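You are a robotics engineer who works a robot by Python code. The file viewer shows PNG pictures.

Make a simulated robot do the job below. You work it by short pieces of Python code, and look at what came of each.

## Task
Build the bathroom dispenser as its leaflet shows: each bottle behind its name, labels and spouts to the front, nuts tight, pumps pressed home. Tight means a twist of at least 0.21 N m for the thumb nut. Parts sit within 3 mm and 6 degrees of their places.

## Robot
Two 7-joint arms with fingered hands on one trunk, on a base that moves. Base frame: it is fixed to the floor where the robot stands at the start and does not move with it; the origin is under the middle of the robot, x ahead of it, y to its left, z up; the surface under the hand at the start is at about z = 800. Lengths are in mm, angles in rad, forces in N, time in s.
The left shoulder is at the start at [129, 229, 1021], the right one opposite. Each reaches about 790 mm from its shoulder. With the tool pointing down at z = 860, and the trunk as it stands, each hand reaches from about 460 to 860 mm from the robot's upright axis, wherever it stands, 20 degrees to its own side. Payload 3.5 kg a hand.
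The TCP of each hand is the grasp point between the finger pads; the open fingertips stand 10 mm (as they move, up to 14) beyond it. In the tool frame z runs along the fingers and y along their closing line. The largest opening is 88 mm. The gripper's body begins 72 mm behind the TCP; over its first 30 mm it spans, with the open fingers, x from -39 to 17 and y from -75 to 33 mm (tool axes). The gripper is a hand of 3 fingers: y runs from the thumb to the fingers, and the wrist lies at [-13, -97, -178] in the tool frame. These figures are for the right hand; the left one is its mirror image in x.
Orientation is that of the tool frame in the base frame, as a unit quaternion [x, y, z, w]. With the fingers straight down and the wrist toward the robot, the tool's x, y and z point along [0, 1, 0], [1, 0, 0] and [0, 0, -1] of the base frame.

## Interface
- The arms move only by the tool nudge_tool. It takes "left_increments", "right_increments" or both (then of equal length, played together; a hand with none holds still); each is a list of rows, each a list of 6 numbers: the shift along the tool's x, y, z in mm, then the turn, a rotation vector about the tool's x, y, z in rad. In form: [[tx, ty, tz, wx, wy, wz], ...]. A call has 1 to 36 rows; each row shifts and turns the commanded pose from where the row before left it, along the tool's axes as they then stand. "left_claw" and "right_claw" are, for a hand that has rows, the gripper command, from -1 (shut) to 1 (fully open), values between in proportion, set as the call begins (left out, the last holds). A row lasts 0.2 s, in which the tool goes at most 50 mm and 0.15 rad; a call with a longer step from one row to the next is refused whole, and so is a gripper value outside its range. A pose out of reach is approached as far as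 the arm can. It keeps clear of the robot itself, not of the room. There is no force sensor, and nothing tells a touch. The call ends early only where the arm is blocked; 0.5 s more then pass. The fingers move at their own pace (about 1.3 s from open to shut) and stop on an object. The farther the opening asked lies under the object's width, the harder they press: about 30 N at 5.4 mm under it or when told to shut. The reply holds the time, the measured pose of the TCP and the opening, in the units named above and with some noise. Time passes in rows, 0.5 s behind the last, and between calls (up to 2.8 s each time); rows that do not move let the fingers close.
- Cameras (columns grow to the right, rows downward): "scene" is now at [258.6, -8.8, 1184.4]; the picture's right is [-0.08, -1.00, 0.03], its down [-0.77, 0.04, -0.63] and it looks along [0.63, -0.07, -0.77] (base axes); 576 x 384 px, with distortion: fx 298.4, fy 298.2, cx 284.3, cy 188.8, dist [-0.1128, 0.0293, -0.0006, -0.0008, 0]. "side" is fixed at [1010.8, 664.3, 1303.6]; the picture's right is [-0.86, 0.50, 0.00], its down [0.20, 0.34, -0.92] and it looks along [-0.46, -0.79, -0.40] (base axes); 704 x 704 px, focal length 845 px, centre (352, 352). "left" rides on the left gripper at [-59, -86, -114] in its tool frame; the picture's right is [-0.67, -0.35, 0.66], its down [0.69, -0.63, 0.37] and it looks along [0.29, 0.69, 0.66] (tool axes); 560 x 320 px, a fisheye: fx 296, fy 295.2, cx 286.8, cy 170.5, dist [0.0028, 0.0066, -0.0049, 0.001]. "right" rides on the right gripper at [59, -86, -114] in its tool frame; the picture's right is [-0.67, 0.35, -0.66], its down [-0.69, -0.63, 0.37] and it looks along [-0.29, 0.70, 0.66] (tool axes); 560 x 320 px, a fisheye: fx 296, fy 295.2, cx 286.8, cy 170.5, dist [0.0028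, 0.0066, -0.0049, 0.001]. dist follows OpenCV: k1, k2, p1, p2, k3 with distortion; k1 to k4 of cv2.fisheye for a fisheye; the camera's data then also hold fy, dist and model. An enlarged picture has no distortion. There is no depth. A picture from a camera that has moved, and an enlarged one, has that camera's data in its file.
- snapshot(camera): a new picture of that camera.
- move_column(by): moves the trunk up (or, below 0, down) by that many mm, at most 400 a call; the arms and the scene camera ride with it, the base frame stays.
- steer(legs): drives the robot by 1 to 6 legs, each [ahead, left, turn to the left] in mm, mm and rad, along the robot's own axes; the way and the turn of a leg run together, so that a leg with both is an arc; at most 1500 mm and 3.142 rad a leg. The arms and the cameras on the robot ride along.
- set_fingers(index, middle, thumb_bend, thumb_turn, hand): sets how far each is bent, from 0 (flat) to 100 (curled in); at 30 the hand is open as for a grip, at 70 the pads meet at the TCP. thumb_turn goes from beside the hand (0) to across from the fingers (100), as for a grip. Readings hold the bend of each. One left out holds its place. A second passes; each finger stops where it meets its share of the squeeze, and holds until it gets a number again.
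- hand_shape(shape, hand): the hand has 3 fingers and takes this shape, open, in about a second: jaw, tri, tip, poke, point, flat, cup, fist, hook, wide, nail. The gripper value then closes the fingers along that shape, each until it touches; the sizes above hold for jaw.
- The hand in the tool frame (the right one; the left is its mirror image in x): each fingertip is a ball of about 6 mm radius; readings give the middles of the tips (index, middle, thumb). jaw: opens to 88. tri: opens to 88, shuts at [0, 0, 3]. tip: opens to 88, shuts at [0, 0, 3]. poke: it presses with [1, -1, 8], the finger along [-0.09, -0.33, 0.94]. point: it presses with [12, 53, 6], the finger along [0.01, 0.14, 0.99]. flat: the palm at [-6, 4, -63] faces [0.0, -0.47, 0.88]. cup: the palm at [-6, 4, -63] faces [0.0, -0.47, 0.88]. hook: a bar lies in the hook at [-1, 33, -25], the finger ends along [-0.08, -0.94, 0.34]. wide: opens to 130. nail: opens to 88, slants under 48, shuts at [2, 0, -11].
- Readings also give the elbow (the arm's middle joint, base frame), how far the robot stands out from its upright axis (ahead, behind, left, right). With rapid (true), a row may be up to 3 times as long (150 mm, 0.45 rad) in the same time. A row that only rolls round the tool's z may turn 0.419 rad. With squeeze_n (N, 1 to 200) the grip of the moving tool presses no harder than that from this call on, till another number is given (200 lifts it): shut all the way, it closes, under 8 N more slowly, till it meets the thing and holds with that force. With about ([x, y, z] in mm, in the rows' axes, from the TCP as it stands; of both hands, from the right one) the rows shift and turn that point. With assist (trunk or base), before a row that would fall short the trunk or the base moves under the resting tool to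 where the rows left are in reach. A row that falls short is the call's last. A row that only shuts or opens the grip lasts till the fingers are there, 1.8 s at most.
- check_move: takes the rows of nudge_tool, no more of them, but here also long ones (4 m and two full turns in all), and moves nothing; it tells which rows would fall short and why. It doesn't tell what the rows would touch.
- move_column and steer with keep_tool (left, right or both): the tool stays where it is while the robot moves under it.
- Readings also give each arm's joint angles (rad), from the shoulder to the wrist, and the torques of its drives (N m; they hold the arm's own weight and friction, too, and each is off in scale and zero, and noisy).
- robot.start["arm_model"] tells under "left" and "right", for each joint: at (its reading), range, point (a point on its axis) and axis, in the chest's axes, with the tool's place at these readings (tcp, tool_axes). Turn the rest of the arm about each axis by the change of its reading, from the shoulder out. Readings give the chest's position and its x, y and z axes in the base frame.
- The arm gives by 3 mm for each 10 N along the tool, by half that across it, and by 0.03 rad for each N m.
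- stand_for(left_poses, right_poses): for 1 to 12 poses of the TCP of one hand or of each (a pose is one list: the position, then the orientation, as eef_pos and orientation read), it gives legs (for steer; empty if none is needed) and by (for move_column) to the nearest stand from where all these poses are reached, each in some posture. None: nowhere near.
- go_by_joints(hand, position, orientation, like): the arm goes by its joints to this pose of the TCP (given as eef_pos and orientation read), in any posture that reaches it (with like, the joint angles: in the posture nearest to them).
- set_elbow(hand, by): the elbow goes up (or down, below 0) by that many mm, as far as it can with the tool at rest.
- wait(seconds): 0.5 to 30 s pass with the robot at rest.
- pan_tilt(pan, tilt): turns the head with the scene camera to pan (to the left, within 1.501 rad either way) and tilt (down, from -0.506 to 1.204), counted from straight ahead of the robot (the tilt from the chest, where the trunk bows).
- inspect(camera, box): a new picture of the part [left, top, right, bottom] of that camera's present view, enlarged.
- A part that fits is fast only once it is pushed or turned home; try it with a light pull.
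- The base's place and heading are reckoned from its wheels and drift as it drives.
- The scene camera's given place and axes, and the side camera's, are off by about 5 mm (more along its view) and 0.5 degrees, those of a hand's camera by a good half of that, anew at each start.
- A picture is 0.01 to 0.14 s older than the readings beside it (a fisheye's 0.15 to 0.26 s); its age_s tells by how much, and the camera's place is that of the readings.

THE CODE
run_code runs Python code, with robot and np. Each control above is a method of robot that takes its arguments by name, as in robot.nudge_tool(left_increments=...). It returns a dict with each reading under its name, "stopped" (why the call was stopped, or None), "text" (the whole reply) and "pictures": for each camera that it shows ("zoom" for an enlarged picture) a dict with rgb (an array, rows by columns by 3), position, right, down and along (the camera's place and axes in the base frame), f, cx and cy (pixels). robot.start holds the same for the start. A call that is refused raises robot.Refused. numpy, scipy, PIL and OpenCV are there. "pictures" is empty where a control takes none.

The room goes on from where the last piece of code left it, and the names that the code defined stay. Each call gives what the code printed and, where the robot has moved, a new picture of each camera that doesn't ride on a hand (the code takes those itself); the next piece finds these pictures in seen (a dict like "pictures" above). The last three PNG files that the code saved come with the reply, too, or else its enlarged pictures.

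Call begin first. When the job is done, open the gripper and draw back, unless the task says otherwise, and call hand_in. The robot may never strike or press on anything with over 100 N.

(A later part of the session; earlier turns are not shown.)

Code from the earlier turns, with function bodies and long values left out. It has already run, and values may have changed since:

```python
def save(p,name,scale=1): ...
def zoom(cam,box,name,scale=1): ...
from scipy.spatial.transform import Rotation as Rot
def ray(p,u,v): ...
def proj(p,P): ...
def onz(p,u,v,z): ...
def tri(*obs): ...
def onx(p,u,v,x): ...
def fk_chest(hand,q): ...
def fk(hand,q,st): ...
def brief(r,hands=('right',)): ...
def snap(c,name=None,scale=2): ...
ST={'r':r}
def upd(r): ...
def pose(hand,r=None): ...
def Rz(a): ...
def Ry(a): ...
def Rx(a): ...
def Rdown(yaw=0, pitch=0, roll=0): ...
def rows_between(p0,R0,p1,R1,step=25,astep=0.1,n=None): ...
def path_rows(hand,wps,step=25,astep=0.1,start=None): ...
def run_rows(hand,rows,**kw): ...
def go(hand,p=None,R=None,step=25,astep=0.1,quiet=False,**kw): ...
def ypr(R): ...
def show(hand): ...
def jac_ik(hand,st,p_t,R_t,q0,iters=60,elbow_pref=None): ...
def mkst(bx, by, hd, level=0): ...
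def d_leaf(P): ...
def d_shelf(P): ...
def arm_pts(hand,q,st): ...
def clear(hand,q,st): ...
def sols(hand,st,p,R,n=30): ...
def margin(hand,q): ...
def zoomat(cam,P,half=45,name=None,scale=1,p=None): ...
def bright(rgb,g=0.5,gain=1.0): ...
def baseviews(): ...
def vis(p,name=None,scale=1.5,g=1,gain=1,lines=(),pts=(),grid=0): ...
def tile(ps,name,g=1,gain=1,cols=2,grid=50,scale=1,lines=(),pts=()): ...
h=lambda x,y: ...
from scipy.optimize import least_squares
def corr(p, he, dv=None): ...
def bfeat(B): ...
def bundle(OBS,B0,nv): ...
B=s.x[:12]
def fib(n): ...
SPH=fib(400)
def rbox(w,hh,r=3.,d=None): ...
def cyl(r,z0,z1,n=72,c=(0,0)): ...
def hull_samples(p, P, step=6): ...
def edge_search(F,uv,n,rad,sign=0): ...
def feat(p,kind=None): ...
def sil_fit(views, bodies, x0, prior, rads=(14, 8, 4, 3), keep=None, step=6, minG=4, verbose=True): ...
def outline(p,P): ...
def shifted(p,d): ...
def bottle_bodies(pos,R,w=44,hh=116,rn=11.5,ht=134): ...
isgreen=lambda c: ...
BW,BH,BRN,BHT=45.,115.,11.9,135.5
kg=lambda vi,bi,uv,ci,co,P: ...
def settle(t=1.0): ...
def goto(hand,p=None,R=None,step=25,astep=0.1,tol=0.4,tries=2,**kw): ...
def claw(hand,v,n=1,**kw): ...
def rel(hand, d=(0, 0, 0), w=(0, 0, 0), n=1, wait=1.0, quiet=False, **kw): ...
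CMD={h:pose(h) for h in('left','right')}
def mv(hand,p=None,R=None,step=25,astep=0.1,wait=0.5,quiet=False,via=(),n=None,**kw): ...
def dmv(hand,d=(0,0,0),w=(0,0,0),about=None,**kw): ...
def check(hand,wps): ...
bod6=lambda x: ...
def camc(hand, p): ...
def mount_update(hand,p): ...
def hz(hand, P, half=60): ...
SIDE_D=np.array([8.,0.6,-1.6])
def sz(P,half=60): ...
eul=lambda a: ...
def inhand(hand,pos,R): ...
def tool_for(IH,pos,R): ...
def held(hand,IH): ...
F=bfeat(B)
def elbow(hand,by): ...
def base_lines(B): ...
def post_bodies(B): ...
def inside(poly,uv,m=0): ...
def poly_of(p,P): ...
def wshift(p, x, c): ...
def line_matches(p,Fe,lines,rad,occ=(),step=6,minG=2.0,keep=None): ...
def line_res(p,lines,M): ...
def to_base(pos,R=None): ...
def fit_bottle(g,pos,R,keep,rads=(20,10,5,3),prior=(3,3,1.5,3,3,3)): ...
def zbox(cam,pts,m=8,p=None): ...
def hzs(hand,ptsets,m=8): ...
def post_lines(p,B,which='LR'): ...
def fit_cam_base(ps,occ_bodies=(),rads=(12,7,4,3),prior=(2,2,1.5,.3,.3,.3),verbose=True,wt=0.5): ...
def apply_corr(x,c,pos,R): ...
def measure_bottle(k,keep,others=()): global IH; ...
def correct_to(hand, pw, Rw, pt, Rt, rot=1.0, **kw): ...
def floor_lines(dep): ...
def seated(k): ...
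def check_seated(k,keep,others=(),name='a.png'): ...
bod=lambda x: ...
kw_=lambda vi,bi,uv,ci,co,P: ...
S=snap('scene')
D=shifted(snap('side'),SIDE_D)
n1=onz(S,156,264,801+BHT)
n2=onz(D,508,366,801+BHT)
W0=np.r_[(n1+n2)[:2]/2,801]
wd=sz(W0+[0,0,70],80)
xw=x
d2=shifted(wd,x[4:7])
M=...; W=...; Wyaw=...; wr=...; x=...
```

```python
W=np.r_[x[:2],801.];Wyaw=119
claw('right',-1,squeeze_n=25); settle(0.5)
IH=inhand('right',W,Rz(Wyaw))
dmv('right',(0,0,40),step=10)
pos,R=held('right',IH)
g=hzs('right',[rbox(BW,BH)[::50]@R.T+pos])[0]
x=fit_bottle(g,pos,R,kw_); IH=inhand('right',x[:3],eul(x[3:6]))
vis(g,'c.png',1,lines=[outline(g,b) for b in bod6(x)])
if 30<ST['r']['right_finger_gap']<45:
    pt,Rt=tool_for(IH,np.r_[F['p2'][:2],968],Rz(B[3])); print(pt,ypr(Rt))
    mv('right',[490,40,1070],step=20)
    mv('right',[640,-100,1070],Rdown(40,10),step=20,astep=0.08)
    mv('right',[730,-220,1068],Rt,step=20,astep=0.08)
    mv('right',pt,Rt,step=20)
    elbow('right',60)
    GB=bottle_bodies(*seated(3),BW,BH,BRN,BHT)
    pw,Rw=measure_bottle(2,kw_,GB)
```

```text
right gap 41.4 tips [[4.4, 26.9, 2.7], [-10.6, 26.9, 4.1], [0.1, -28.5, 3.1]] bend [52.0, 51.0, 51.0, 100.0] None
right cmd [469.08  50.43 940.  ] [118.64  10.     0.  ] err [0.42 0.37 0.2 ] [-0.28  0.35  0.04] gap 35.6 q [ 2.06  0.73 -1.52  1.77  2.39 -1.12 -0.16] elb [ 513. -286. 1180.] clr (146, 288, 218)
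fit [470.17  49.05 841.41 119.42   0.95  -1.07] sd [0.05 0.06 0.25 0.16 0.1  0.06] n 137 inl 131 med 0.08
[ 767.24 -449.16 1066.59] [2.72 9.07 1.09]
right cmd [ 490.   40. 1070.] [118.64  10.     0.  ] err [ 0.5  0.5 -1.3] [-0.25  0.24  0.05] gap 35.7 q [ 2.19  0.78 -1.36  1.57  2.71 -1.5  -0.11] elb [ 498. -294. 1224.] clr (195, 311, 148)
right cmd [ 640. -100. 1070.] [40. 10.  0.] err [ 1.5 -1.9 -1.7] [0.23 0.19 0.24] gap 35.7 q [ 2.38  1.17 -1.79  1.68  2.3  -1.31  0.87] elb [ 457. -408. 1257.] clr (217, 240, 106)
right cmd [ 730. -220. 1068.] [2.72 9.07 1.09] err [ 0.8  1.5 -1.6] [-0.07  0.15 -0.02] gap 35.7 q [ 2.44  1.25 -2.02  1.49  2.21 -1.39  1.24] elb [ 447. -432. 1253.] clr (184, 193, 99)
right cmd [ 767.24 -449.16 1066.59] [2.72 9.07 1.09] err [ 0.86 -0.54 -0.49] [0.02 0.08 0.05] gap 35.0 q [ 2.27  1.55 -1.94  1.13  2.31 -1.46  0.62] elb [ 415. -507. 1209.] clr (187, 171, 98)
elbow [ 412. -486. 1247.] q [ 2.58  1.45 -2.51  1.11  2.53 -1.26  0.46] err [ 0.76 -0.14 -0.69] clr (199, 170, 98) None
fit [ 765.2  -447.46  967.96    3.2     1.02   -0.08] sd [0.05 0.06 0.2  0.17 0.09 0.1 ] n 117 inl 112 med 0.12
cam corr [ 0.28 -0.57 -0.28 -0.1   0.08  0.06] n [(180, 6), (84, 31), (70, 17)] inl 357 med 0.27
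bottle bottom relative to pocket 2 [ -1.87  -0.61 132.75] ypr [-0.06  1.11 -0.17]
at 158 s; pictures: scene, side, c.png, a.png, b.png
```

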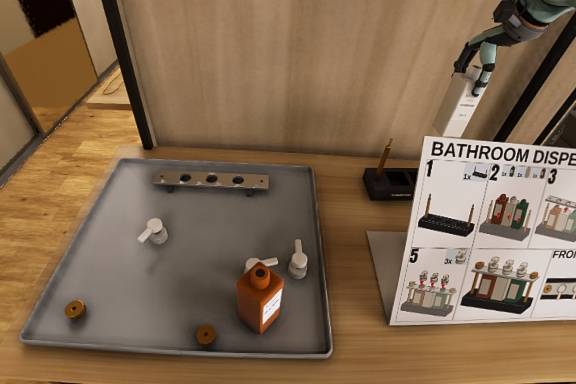

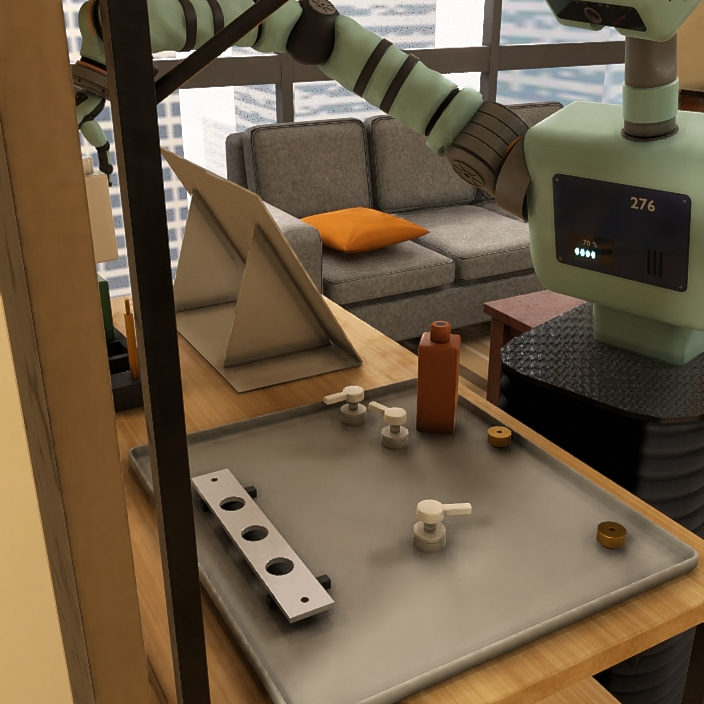

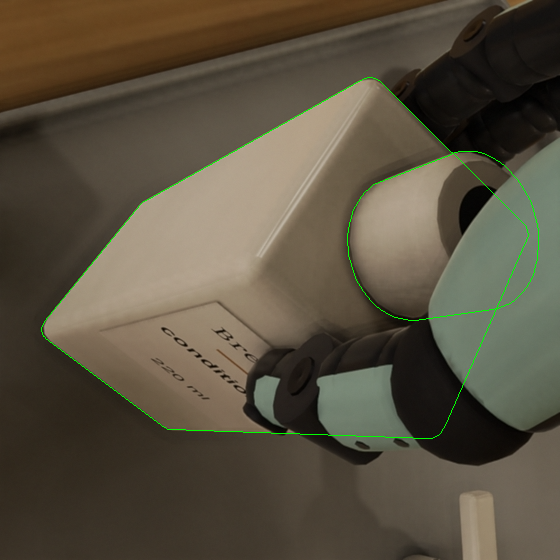

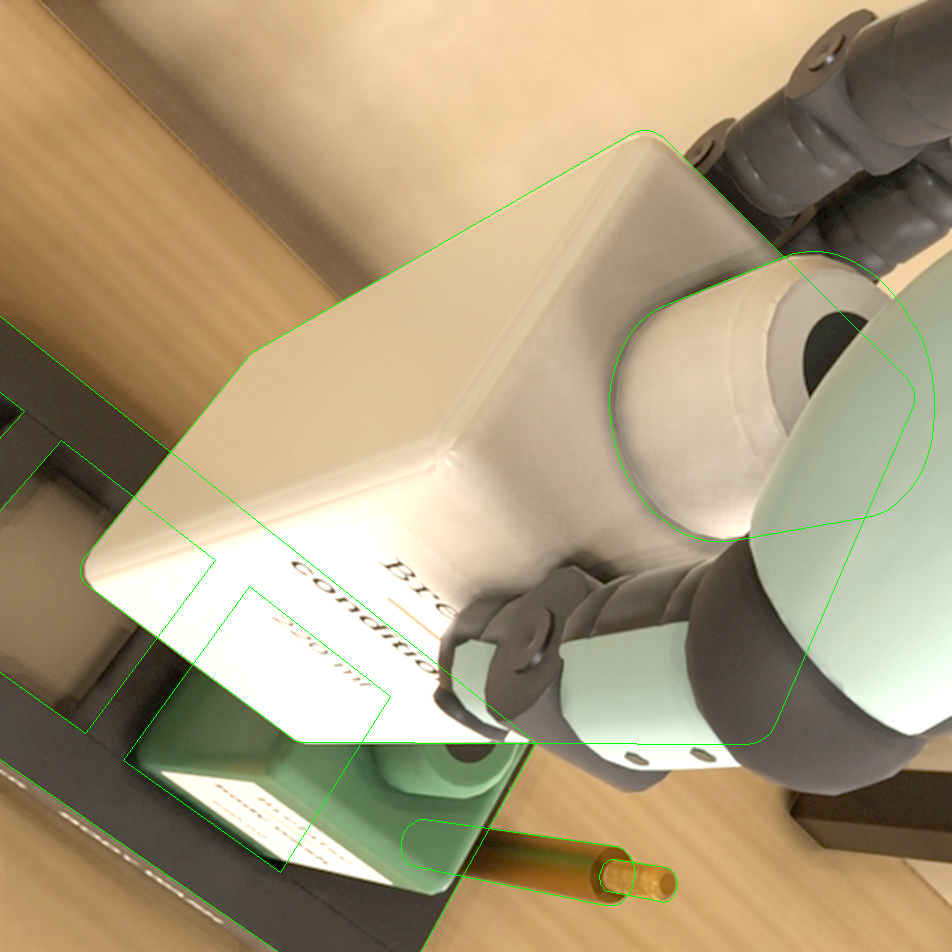

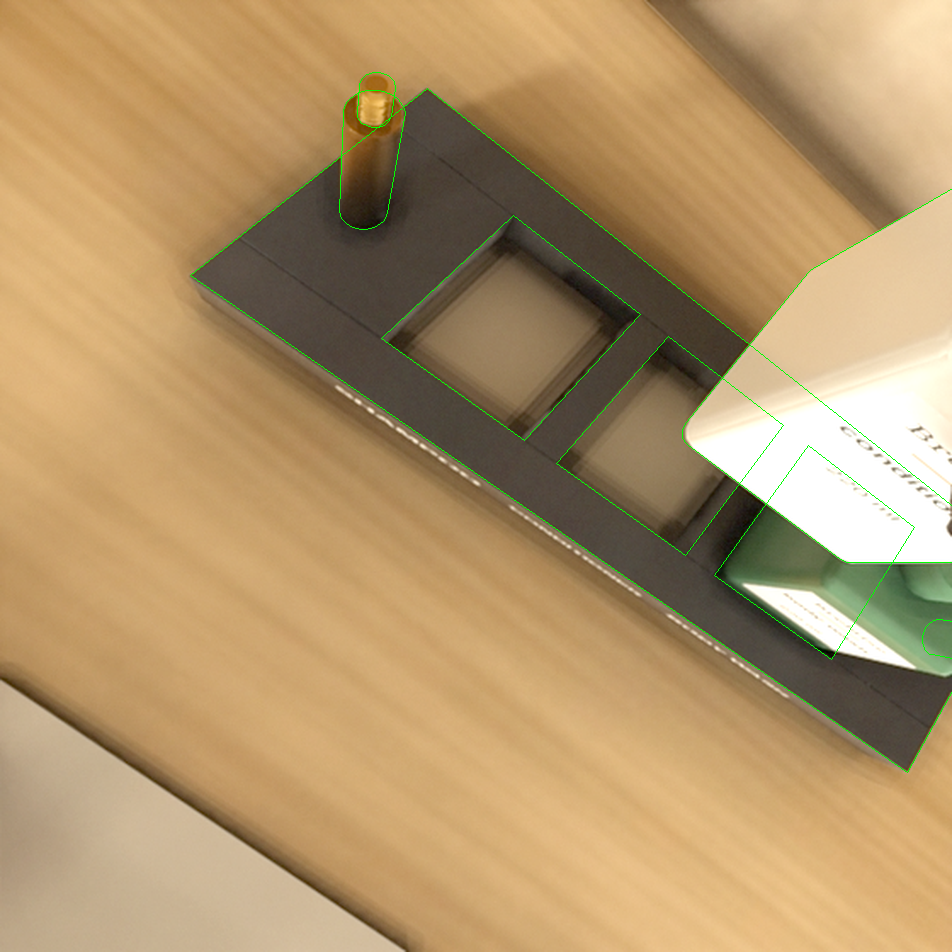

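```python
correct_to('right',pw,Rw,F['p2']+[0,0,120],Rz(B[3]),step=10)
dmv('right',(0,0,-90),step=12)
elbow('right',60)
dmv('right',(0,0,-22),step=8)
pw,Rw=measure_bottle(2,kw_,GB)
```

```text
right cmd [ 767.17 -448.85 1053.85] [2.8  7.96 1.28] err [ 2.03 -0.95 -0.85] [0.21 0.45 0.04] gap 35.1 q [ 2.57  1.47 -2.51  1.16  2.49 -1.2   0.46] elb [ 409. -491. 1241.] clr (187, 158, 111)
right cmd [ 767.17 -448.85  963.85] [2.8  7.96 1.28] err [ 0.63  0.75 -2.95] [0.21 0.45 0.04] gap 34.5 q [ 2.24  1.57 -2.24  1.32  2.23 -1.02  0.53] elb [ 414. -515. 1200.] clr (114, 101, 190)
elbow [ 417. -506. 1211.] q [ 2.37  1.52 -2.45  1.31  2.32 -0.94  0.46] err [ 1.03  0.45 -3.05] clr (119, 102, 184) None
right cmd [ 767.17 -448.85  941.85] [2.8  7.96 1.28] err [ 0.93 -0.45 -2.05] [0.21 0.45 0.04] gap 34.5 q [ 2.28  1.53 -2.38  1.32  2.26 -0.9   0.48] elb [ 420. -507. 1203.] clr (100, 97, 201)
fit [ 765.4  -443.79  846.05    2.33   -0.73    1.25] sd [0.06 0.05 0.15 0.17 0.06 0.06] n 139 inl 128 med 0.23
cam corr [ 0.5  -1.14 -0.78  0.17  0.4   0.08] n [(164, 17), (60, 58), (100, 1)] inl 351 med 0.34
bottle bottom relative to pocket 2 [-2.42  3.58  9.74] ypr [-0.91 -0.34  1.44]
at 165 s; pictures: scene, side, a.png, b.png
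```

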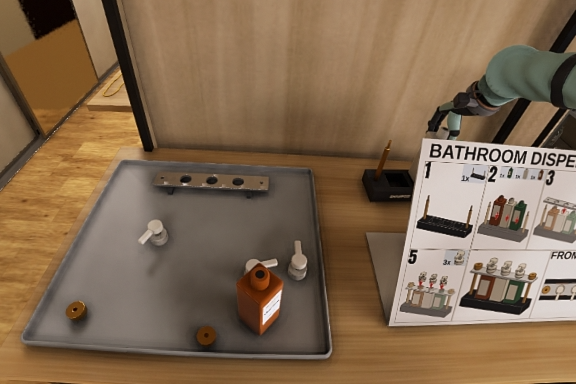

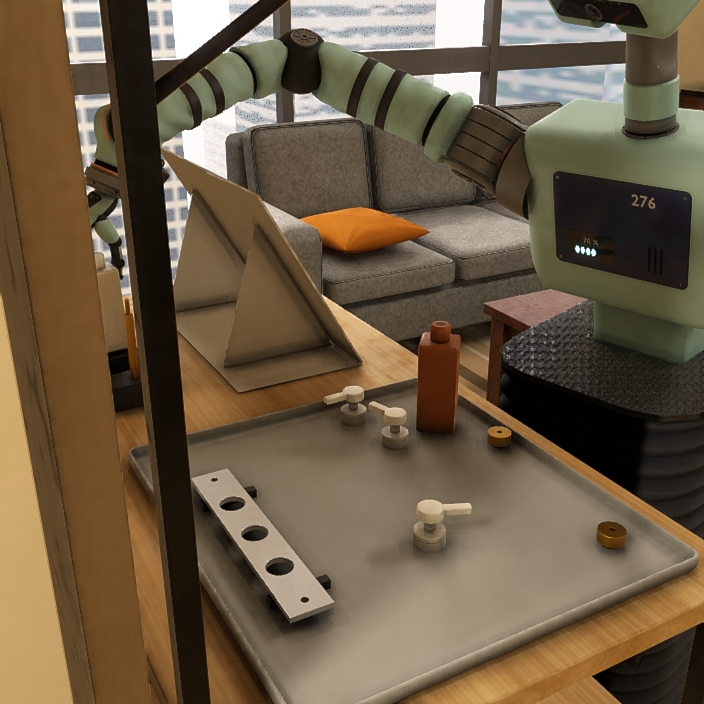

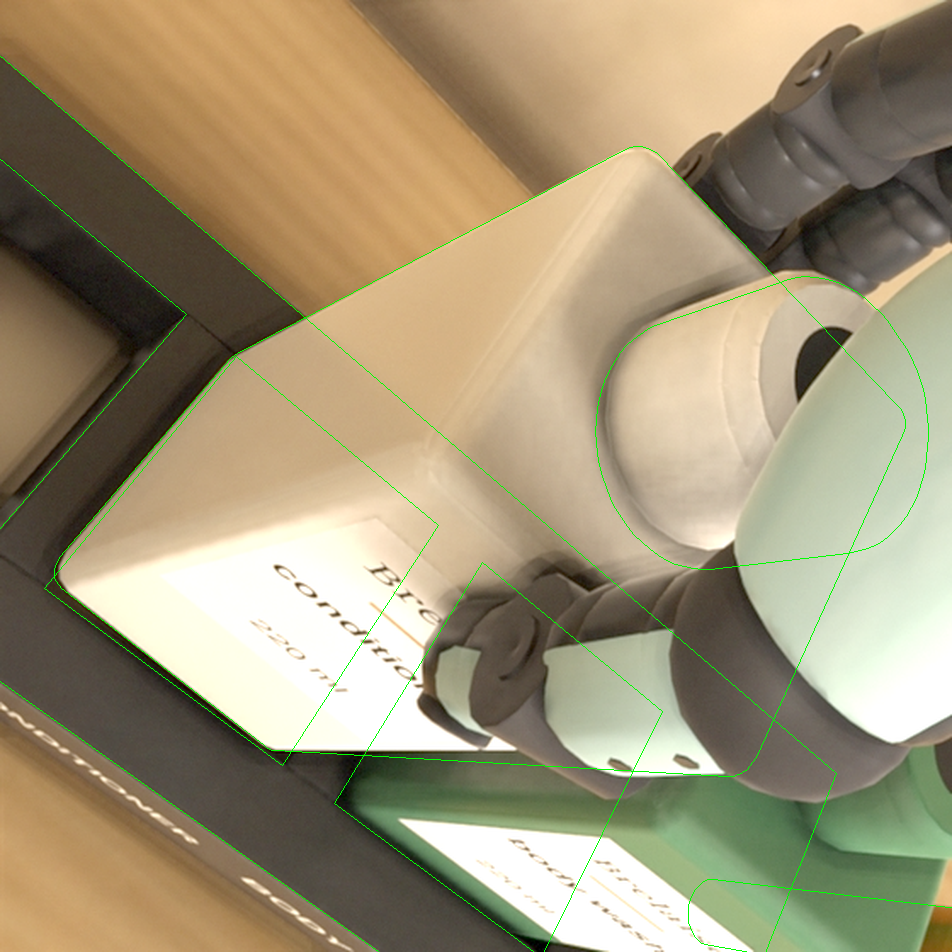

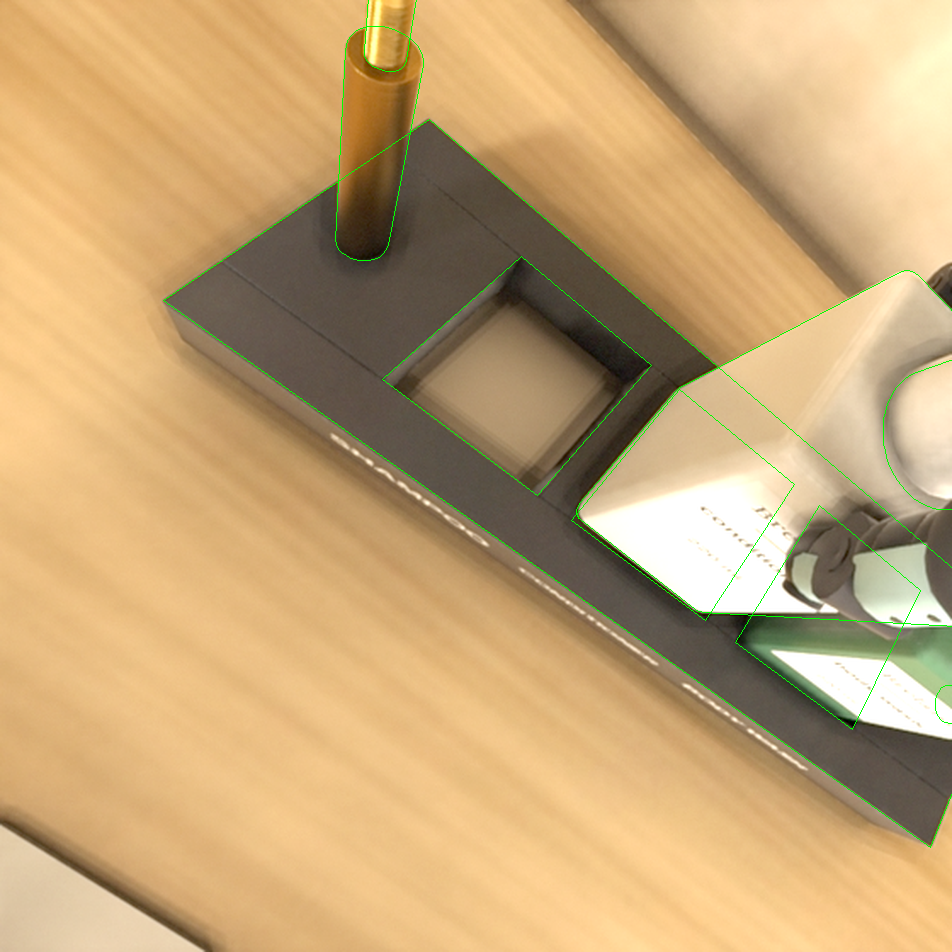

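```python
kw_=lambda vi,bi,uv,ci,co,P:ci.sum()>co.sum()+10 and ci[0]>ci[1]*1.01
def neck_pts(pos,R): return np.r_[cyl(BRN,BH,BHT-3.5),cyl(BRN-2.2,BHT-.1,BHT)]@R.T+pos
def bottle_bodies(pos,R,w=45,hh=115,rn=11.9,ht=135.5):
    return [rbox(w,hh)@R.T+pos, neck_pts(pos,R)]
def thumb_poly(g,hand='right'):
    pc,Rc=CMD[hand]; t=np.array(ST['r'][hand+'_fingertips'][2]); sx=1 if hand=='right' else -1
    P=np.concatenate([SPH[::8]*r+c for c,r in((t,9.5),(t+[0,-6,-18],11),(t+[-2*sx,-8,-45],14),(np.array([-3*sx,-32,-68]),21))])
    return poly_of(g,P@Rc.T+pc)
def fit_bottle(g,pos,R,keep,rads=(20,10,5,3),prior=(3,3,1.5,3,3,3)):
    tp=thumb_poly(g)
    k2=lambda vi,bi,uv,ci,co,P:(not inside(tp,uv,3)) and keep(vi,bi,uv,ci,co,P)
    x,M=sil_fit([(g,None)],bod6,np.r_[pos,Rot.from_matrix(R).as_euler('ZYX',degrees=True)],prior,rads=rads,keep=k2)
    return x
pw,Rw=measure_bottle(2,kw_,GB)
```

```text
fit [ 765.8  -444.15  842.89    2.59    0.7     1.65] sd [0.08 0.06 0.31 0.18 0.12 0.07] n 161 inl 155 med 0.27
cam corr [-1.5  -5.35 -3.31  1.07 -0.3   0.82] n [(142, 19), (54, 62), (100, 2)] inl 291 med 0.72
bottle bottom relative to pocket 2 [-0.71  3.41  4.2 ] ypr [0.1  0.34 2.7 ]
at 165 s; pictures: a.png, b.png
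```

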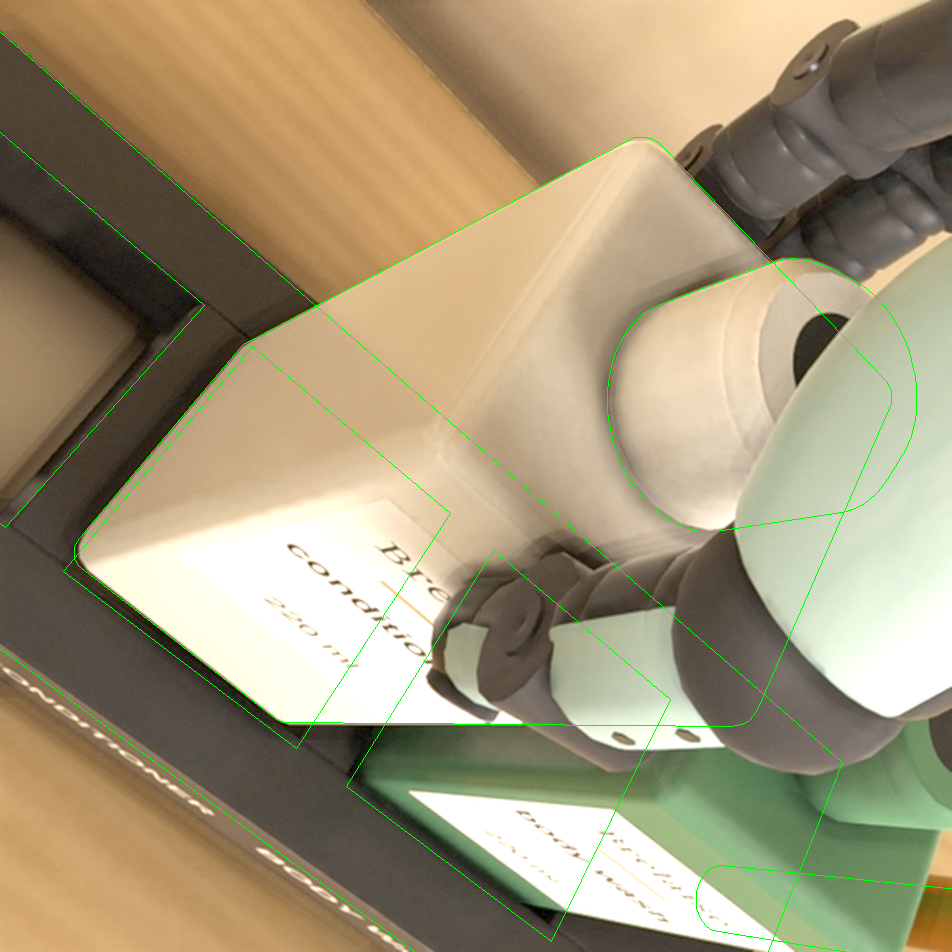

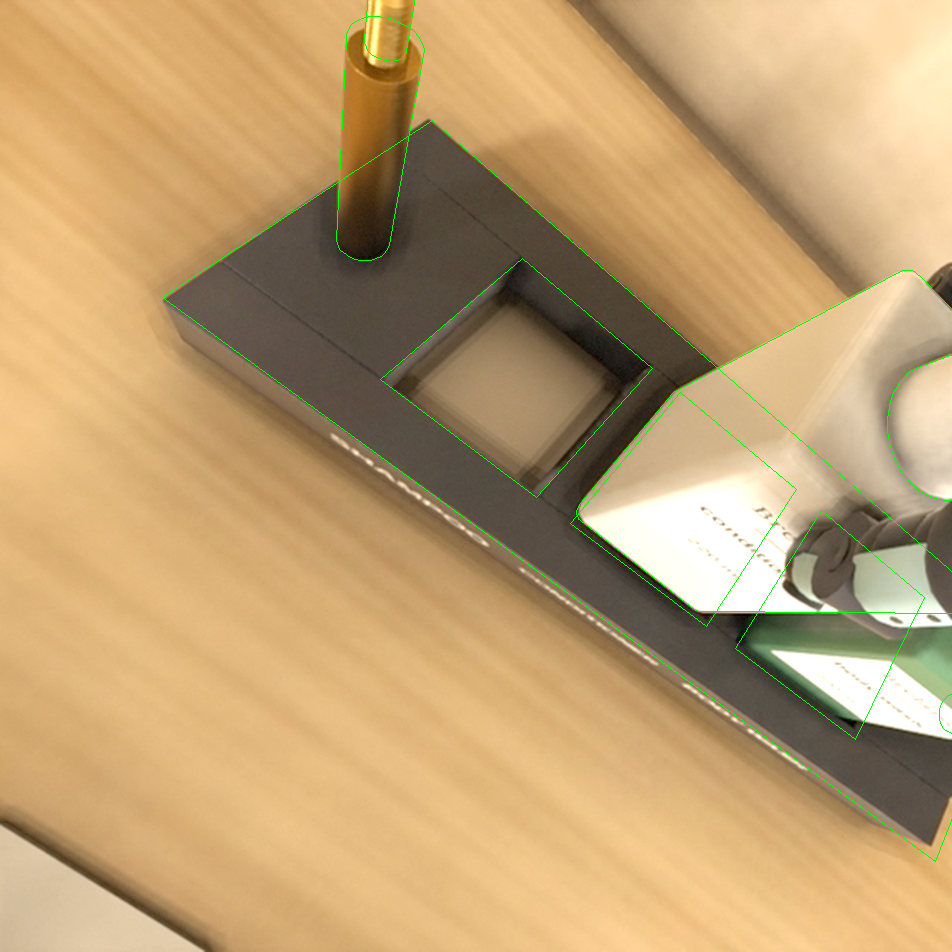

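```python
def fit_cam_base(ps,occ_bodies=(),rads=(8,5,3,2.5),prior=(1.5,1.5,2,.3,.3,.3),verbose=True,wt=0.5):
    Fes=[feat(p) for p in ps];c=np.array(ps[0]['position']);x=np.zeros(6);prior=np.array(prior)
    kb=lambda a,b:min(a.mean(),b.mean())<110 and not (max(a[2],b[2])>135)
    for rad in rads:
        Ms=[]
        for p,Fe in zip(ps,Fes):
            q=wshift(p,x,c); occ=[poly_of(p,b) for b in occ_bodies]+[thumb_poly(p)]
            rr_=rad*max(1,p['f']/900)
            bl=base_lines(B)
            M1=line_matches(q,Fe,bl,rr_,occ+[poly_of(q,b) for b in post_bodies(B)],step=8,keep=kb)
            if rad>3: M1=[m for m in M1 if m[0]!=0]
            Ms.append((M1,line_matches(q,Fe,post_lines(q,B),rr_,occ,step=8)))
        def res(x):
            r=[]
            for p,(M1,M2) in zip(ps,Ms):
                q=wshift(p,x,c); r+=[line_res(q,bl,M1),line_res(q,post_lines(q,B),M2)]
            return np.r_[np.concatenate(r),x/prior/wt]
        s=least_squares(res,x,loss='cauchy',f_scale=max(1,rad/4));x=s.x
    rr=s.fun[:-6]
    if verbose: print('cam corr',x,'n',[(len(a),len(b)) for a,b in Ms],'inl',(np.abs(rr)<1.5).sum(),'med',np.median(np.abs(rr)).round(2))
    return x
pw,Rw=measure_bottle(2,kw_,GB)
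correct_to('right',pw,Rw,F['p2']+[0,0,6],Rz(B[3]),step=3)
pw,Rw=measure_bottle(2,kw_,GB)
```

```text
fit [ 765.83 -444.13  842.73    2.67    0.76    1.68] sd [0.08 0.06 0.33 0.19 0.13 0.07] n 162 inl 159 med 0.29
cam corr [ 0.44 -1.25 -0.94  0.21  0.37  0.08] n [(164, 17), (62, 58), (104, 0)] inl 362 med 0.37
bottle bottom relative to pocket 2 [-2.    3.26  6.25] ypr [-0.57  1.13  1.91]
right cmd [ 767.27 -448.79  941.71] [ 3.15  6.83 -0.64] err [ 0.53  0.49 -2.21] [ 0.17  0.49 -0.03] gap 34.5 q [ 2.29  1.55 -2.38  1.36  2.18 -0.89  0.53] elb [ 417. -512. 1204.] clr (98, 92, 202)
fit [ 768.01 -446.7   842.39    3.23   -0.32    0.11] sd [0.1  0.06 0.35 0.18 0.13 0.07] n 161 inl 159 med 0.26
cam corr [ 0.5  -0.84 -1.23  0.22  0.32  0.01] n [(169, 17), (61, 58), (141, 0)] inl 415 med 0.3
bottle bottom relative to pocket 2 [0.29 0.94 5.62] ypr [-0.08 -0.01  0.35]
at 166 s; pictures: scene, side, a.png, b.png
```

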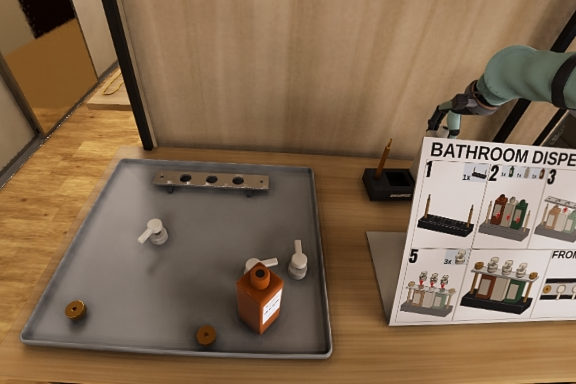

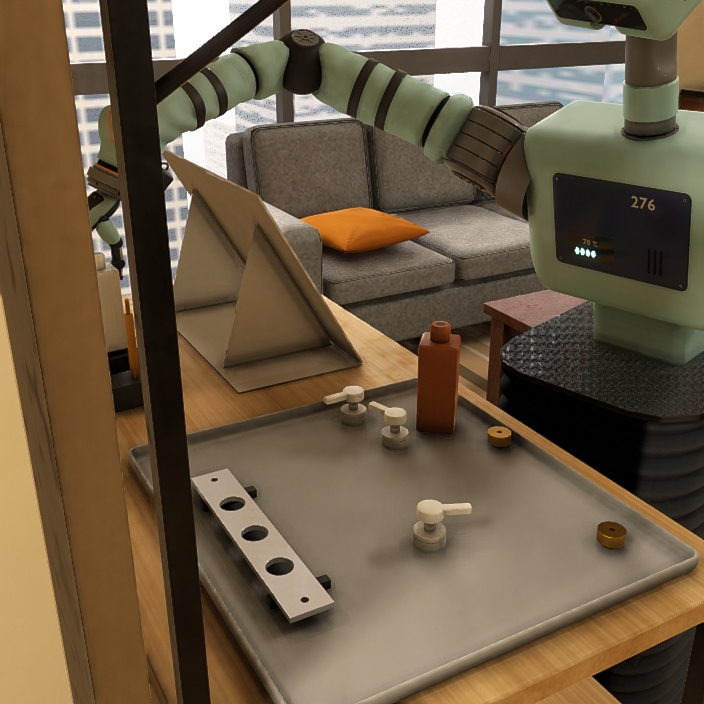

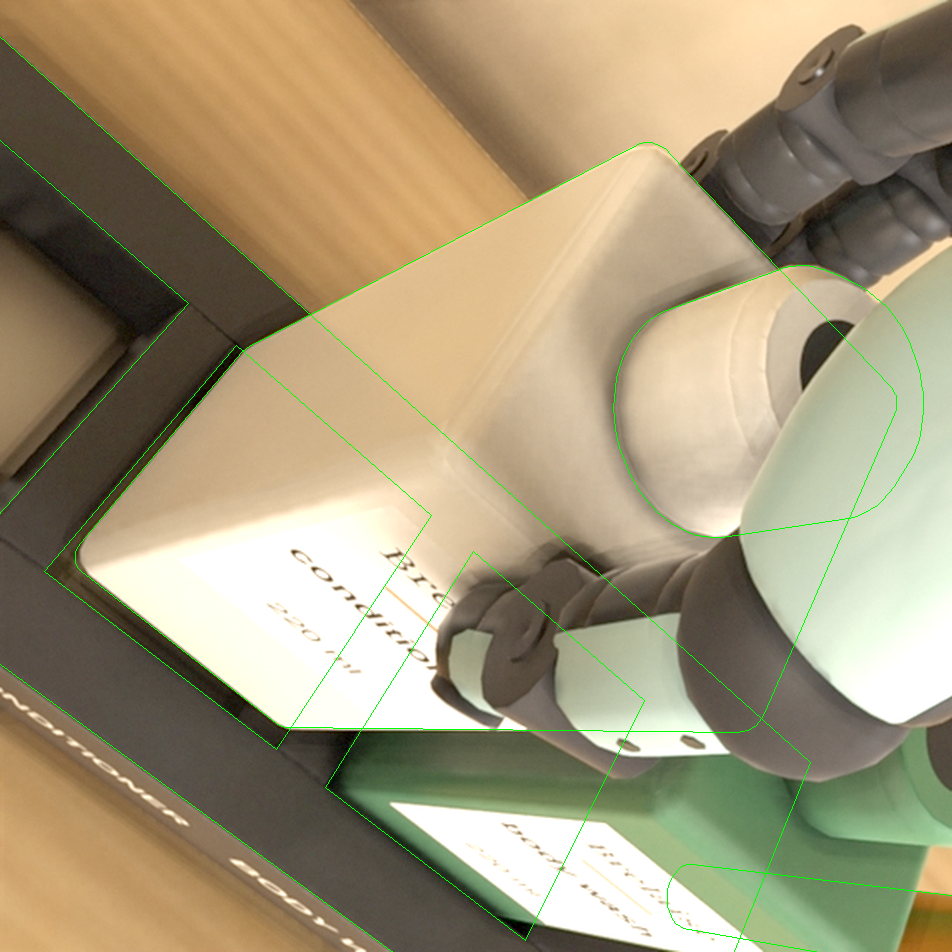

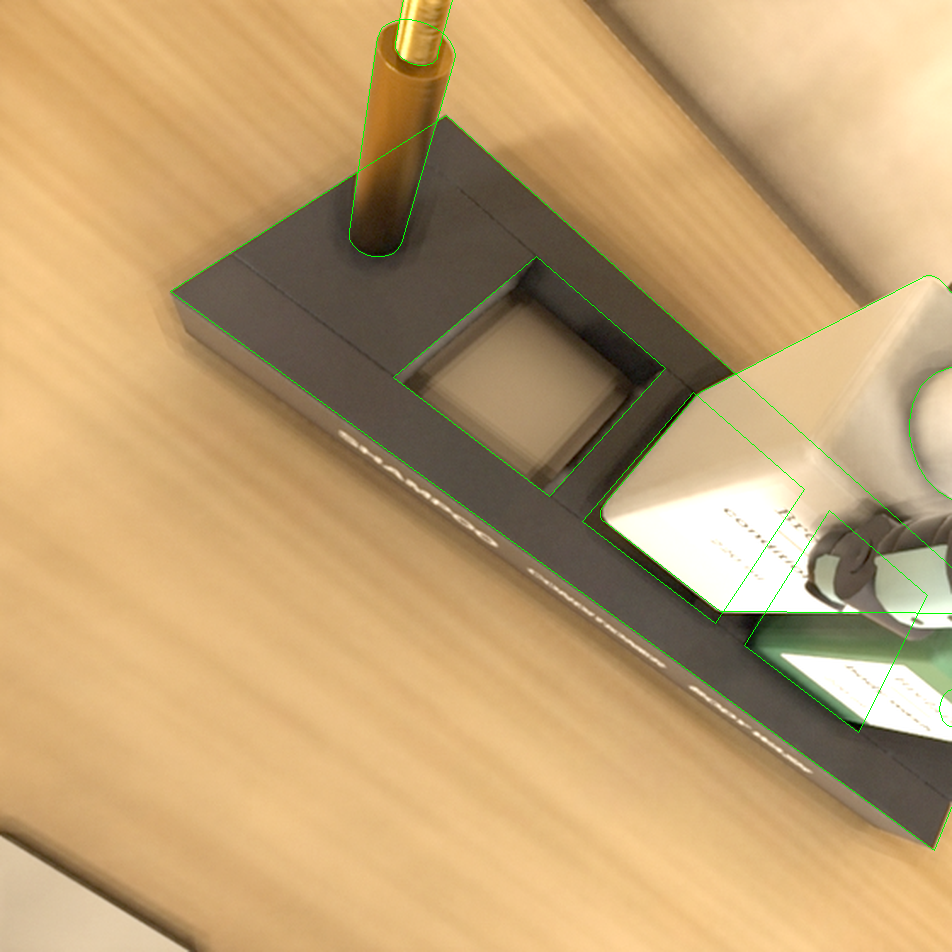

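```python
def tau(hand): return np.array(ST['r'][hand+'_joint torques'])
def force(hand,t0,t1=None):
    # outer force on the tool from the change of the drive torques
    rr=ST['r'];p,R,pts,axs=fk(hand,rr[hand+'_joint angles'],rr)
    J=np.cross(axs,p-pts)/1000.; w=1/np.array([.6,.8,.4,.5,.12,.1,.04])
    d=(tau(hand) if t1 is None else t1)-t0
    return np.linalg.lstsq(J*w[:,None],-d*w,rcond=None)[0]
def press(hand,d,n,fmax,t0=None,wait=0,**kw):
    t0=tau(hand) if t0 is None else t0; u=-np.array(d,float)/np.linalg.norm(d)
    for i in range(n):
        dmv(hand,d,quiet=True,wait=wait,**kw); f=force(hand,t0)
        print('z cmd %.1f'%CMD[hand][0][2],'err',pose(hand)[0]-CMD[hand][0],'F',f.round(1),'gap',ST['r'][hand+'_finger_gap'],'clr',clear(hand,ST['r'][hand+'_joint angles'],ST['r']))
        if f@u>fmax: return True
    return False
dmv('right',(-0.2,-1.0,-2),wait=0)
t0=tau('right')
hit=press('right',(0,0,-3),4,5,t0)
if not hit:
    elbow('right',40); dmv('right',(0,0,-4),wait=0); t0=tau('right')
    hit=press('right',(0,0,-3),6,4,t0)
g=hz('right',F['p2']+[0,0,45],75); vis(g,'b.png',1.5,0.7,1.2)
```

```text
right cmd [ 767.07 -449.79  939.71] [ 3.15  6.83 -0.64] err [ 1.03  0.69 -2.91] [ 0.17  0.49 -0.03] gap 34.5 q [ 2.29  1.55 -2.37  1.36  2.18 -0.89  0.52] elb [ 418. -512. 1201.] clr (96, 92, 204)
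z cmd 936.7 err [ 1.03  0.99 -1.11] F [0.1 0.1 0.1] gap 34.5 clr (93, 92, 208)
z cmd 933.7 err [-0.47 -0.91 -0.21] F [ 0.8  0.  -0.2] gap 34.5 clr (91, 91, 210)
z cmd 930.7 err [ 1.23 -0.11  0.39] F [-0.3  0.2  0.3] gap 34.5 clr (89, 93, 214)
z cmd 927.7 err [ 1.63 -0.01 -0.71] F [ 1.   0.2 -1.3] gap 34.5 clr (86, 93, 215)
elbow [ 422. -503. 1211.] q [ 2.37  1.49 -2.55  1.36  2.26 -0.78  0.45] err [ 1.73  0.09 -0.51] clr (92, 93, 202) None
right cmd [ 767.07 -449.79  923.71] [ 3.15  6.83 -0.64] err [ 0.53  0.49 -1.21] [ 0.25  0.58 -0.04] gap 34.4 q [ 2.35  1.49 -2.55  1.36  2.25 -0.77  0.45] elb [ 422. -502. 1212.] clr (89, 94, 205)
z cmd 920.7 err [-0.17 -0.31 -1.01] F [ 2.2  0.4 -1.8] gap 34.4 clr (86, 93, 209)
z cmd 917.7 err [ 1.33 -0.11 -1.01] F [ 1.   0.4 -1.3] gap 34.4 clr (83, 94, 210)
z cmd 914.7 err [ 1.53  0.59 -1.41] F [ 1.6  0.3 -1.9] gap 34.4 clr (81, 94, 214)
right cmd [ 767.07 -449.79  911.71] [ 3.15  6.83 -0.64] err [ 1.53 -0.81 -2.51] [ 0.16  0.66 -0.03] gap 34.4 q [ 2.22  1.53 -2.39  1.36  2.16 -0.79  0.5 ] elb [ 423. -509. 1196.] clr (78, 96, 218)
z cmd 911.7 err [ 1.53 -0.81 -2.51] F [ 0.6  0.4 -1.2] gap 34.4 clr (78, 96, 218)
z cmd 908.7 err [ 0.73 -0.31  0.59] F [1.2 1.  2.3] gap 34.4 clr (75, 96, 220)
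z cmd 905.7 err [0.43 0.79 0.69] F [-0.3  1.4  7.6] gap 34.5 clr (74, 96, 222)
at 175 s; pictures: scene, side, b.png
```

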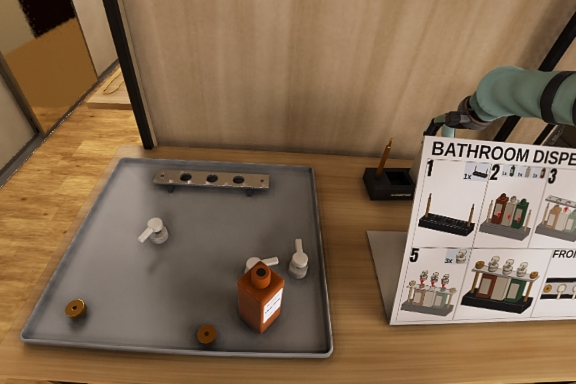

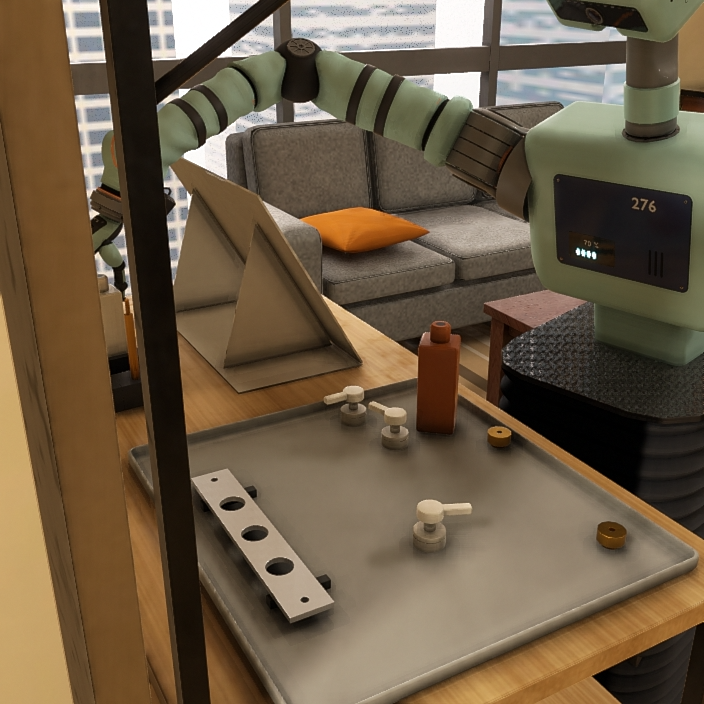

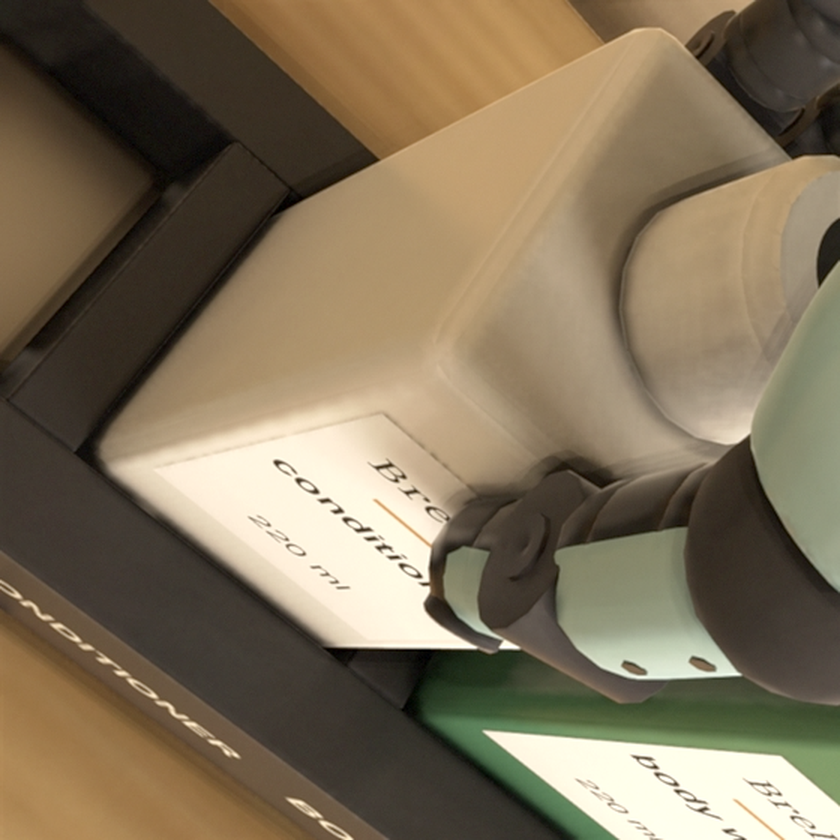

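```python
dmv('right',(0,0,1),wait=0)
claw('right',0.5); settle(0.5)
dmv('right',(0,0,60),step=10)
dmv('right',(-15,30,50),step=15)
check_seated(2,kw_,GB,'c.png')
mv('right',[720,-300,1060],Rdown(10,8))
mv('right',[560,-150,1060],Rdown(50,10))
O0=np.array([464,-80,801.])
mv('right',[O0[0]+10,O0[1]-10,1010],Rdown(55,10))
claw('right',0.6)
orr=hz('right',O0+[0,0,70],60);od=sz(O0+[0,0,70],80)
ko=lambda vi,bi,uv,ci,co,P:ci[0]>ci[1]*1.35 and co[0]<co[1]*1.3
for y0 in (45,60):
    x,M=sil_fit([(orr,None),(od,lambda x:shifted(od,x[4:7]))],bod,np.r_[O0,y0,-4,-3,-3],[6,6,1,20,3,3,3],rads=(30,14,8,4,3),keep=ko)
xo=x
vis(orr,'a.png',1.5,lines=[outline(orr,b) for b in bod(x)])
```

```text
right cmd [ 767.07 -449.79  906.71] [ 3.15  6.83 -0.64] err [ 0.43  0.59 -0.31] [ 0.08  0.41 -0.19] gap 34.5 q [ 2.16  1.55 -2.29  1.37  2.11 -0.82  0.53] elb [ 424. -513. 1185.] clr (73, 94, 224)
right gap 69.3 tips [[5.3, 38.5, 3.9], [-9.8, 38.3, 4.1], [0.0, -40.7, 3.2]] bend [39.0, 39.0, 39.0, 99.0] None
right cmd [ 767.07 -449.79  966.71] [ 3.15  6.83 -0.64] err [ 3.13 -0.41 -0.81] [ 0.08  0.41 -0.19] gap 68.5 q [ 2.18  1.6  -2.12  1.33  2.14 -1.06  0.58] elb [ 412. -521. 1188.] clr (113, 99, 192)
right cmd [ 752.07 -419.79 1016.71] [ 3.15  6.83 -0.64] err [-0.07 -0.51 -2.01] [ 0.08  0.41 -0.19] gap 68.5 q [ 2.32  1.62 -2.08  1.43  2.12 -1.24  0.74] elb [ 401. -523. 1203.] clr (144, 112, 152)
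cam corr [ 0.21 -1.05 -2.15  0.05  0.47 -0.06] n [(146, 12), (88, 43), (128, 0)] inl 361 med 0.28
fit [ 766.54 -447.11  809.44    3.49    0.27    0.18] sd [0.21 0.19 0.22 0.16 0.11 0.11] n 172 inl 171 med 0.29
bottom (array([ -0.47,   0.53, -25.47]), array([0.16, 0.27, 0.18])) neck top [  0.17   0.11 110.03]
right cmd [ 720. -300. 1060.] [10.  8.  0.] err [ 1.3  0.4 -3.2] [ 0.02  0.14 -0.16] gap 68.5 q [ 2.43  1.49 -2.03  1.59  2.17 -1.35  0.98] elb [ 414. -491. 1235.] clr (164, 139, 109)
right cmd [ 560. -150. 1060.] [50. 10.  0.] err [ 1.   0.5 -1.8] [-0.18  0.21 -0.04] gap 68.5 q [ 2.51  1.42 -1.87  2.05  2.31 -1.26  0.79] elb [ 414. -474. 1256.] clr (186, 222, 156)
right cmd [ 474.  -90. 1010.] [55. 10.  0.] err [ 0.8 -0.2 -1.5] [ 0.1   0.29 -0.19] gap 68.5 q [ 2.54  1.25 -1.87  2.31  2.08 -1.04  1.1 ] elb [ 428. -430. 1277.] clr (232, 286, 213)
right gap 71.9 tips [[4.6, 41.0, 3.9], [-9.7, 40.8, 3.5], [-0.3, -42.7, 3.7]] bend [38.0, 38.0, 38.0, 98.0] None
fit [462.94 -82.85 801.88  48.37  -7.67 -11.88  -7.83] sd [0.34 0.12 0.71 0.17 1.32 1.82 1.62] n 222 inl 207 med 0.27
fit [463.06 -82.81 801.62  48.39  -7.63 -11.94  -8.17] sd [0.33 0.11 0.69 0.17 1.32 1.82 1.58] n 222 inl 204 med 0.29
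at 190 s; pictures: scene, side, c.png, a.png
```

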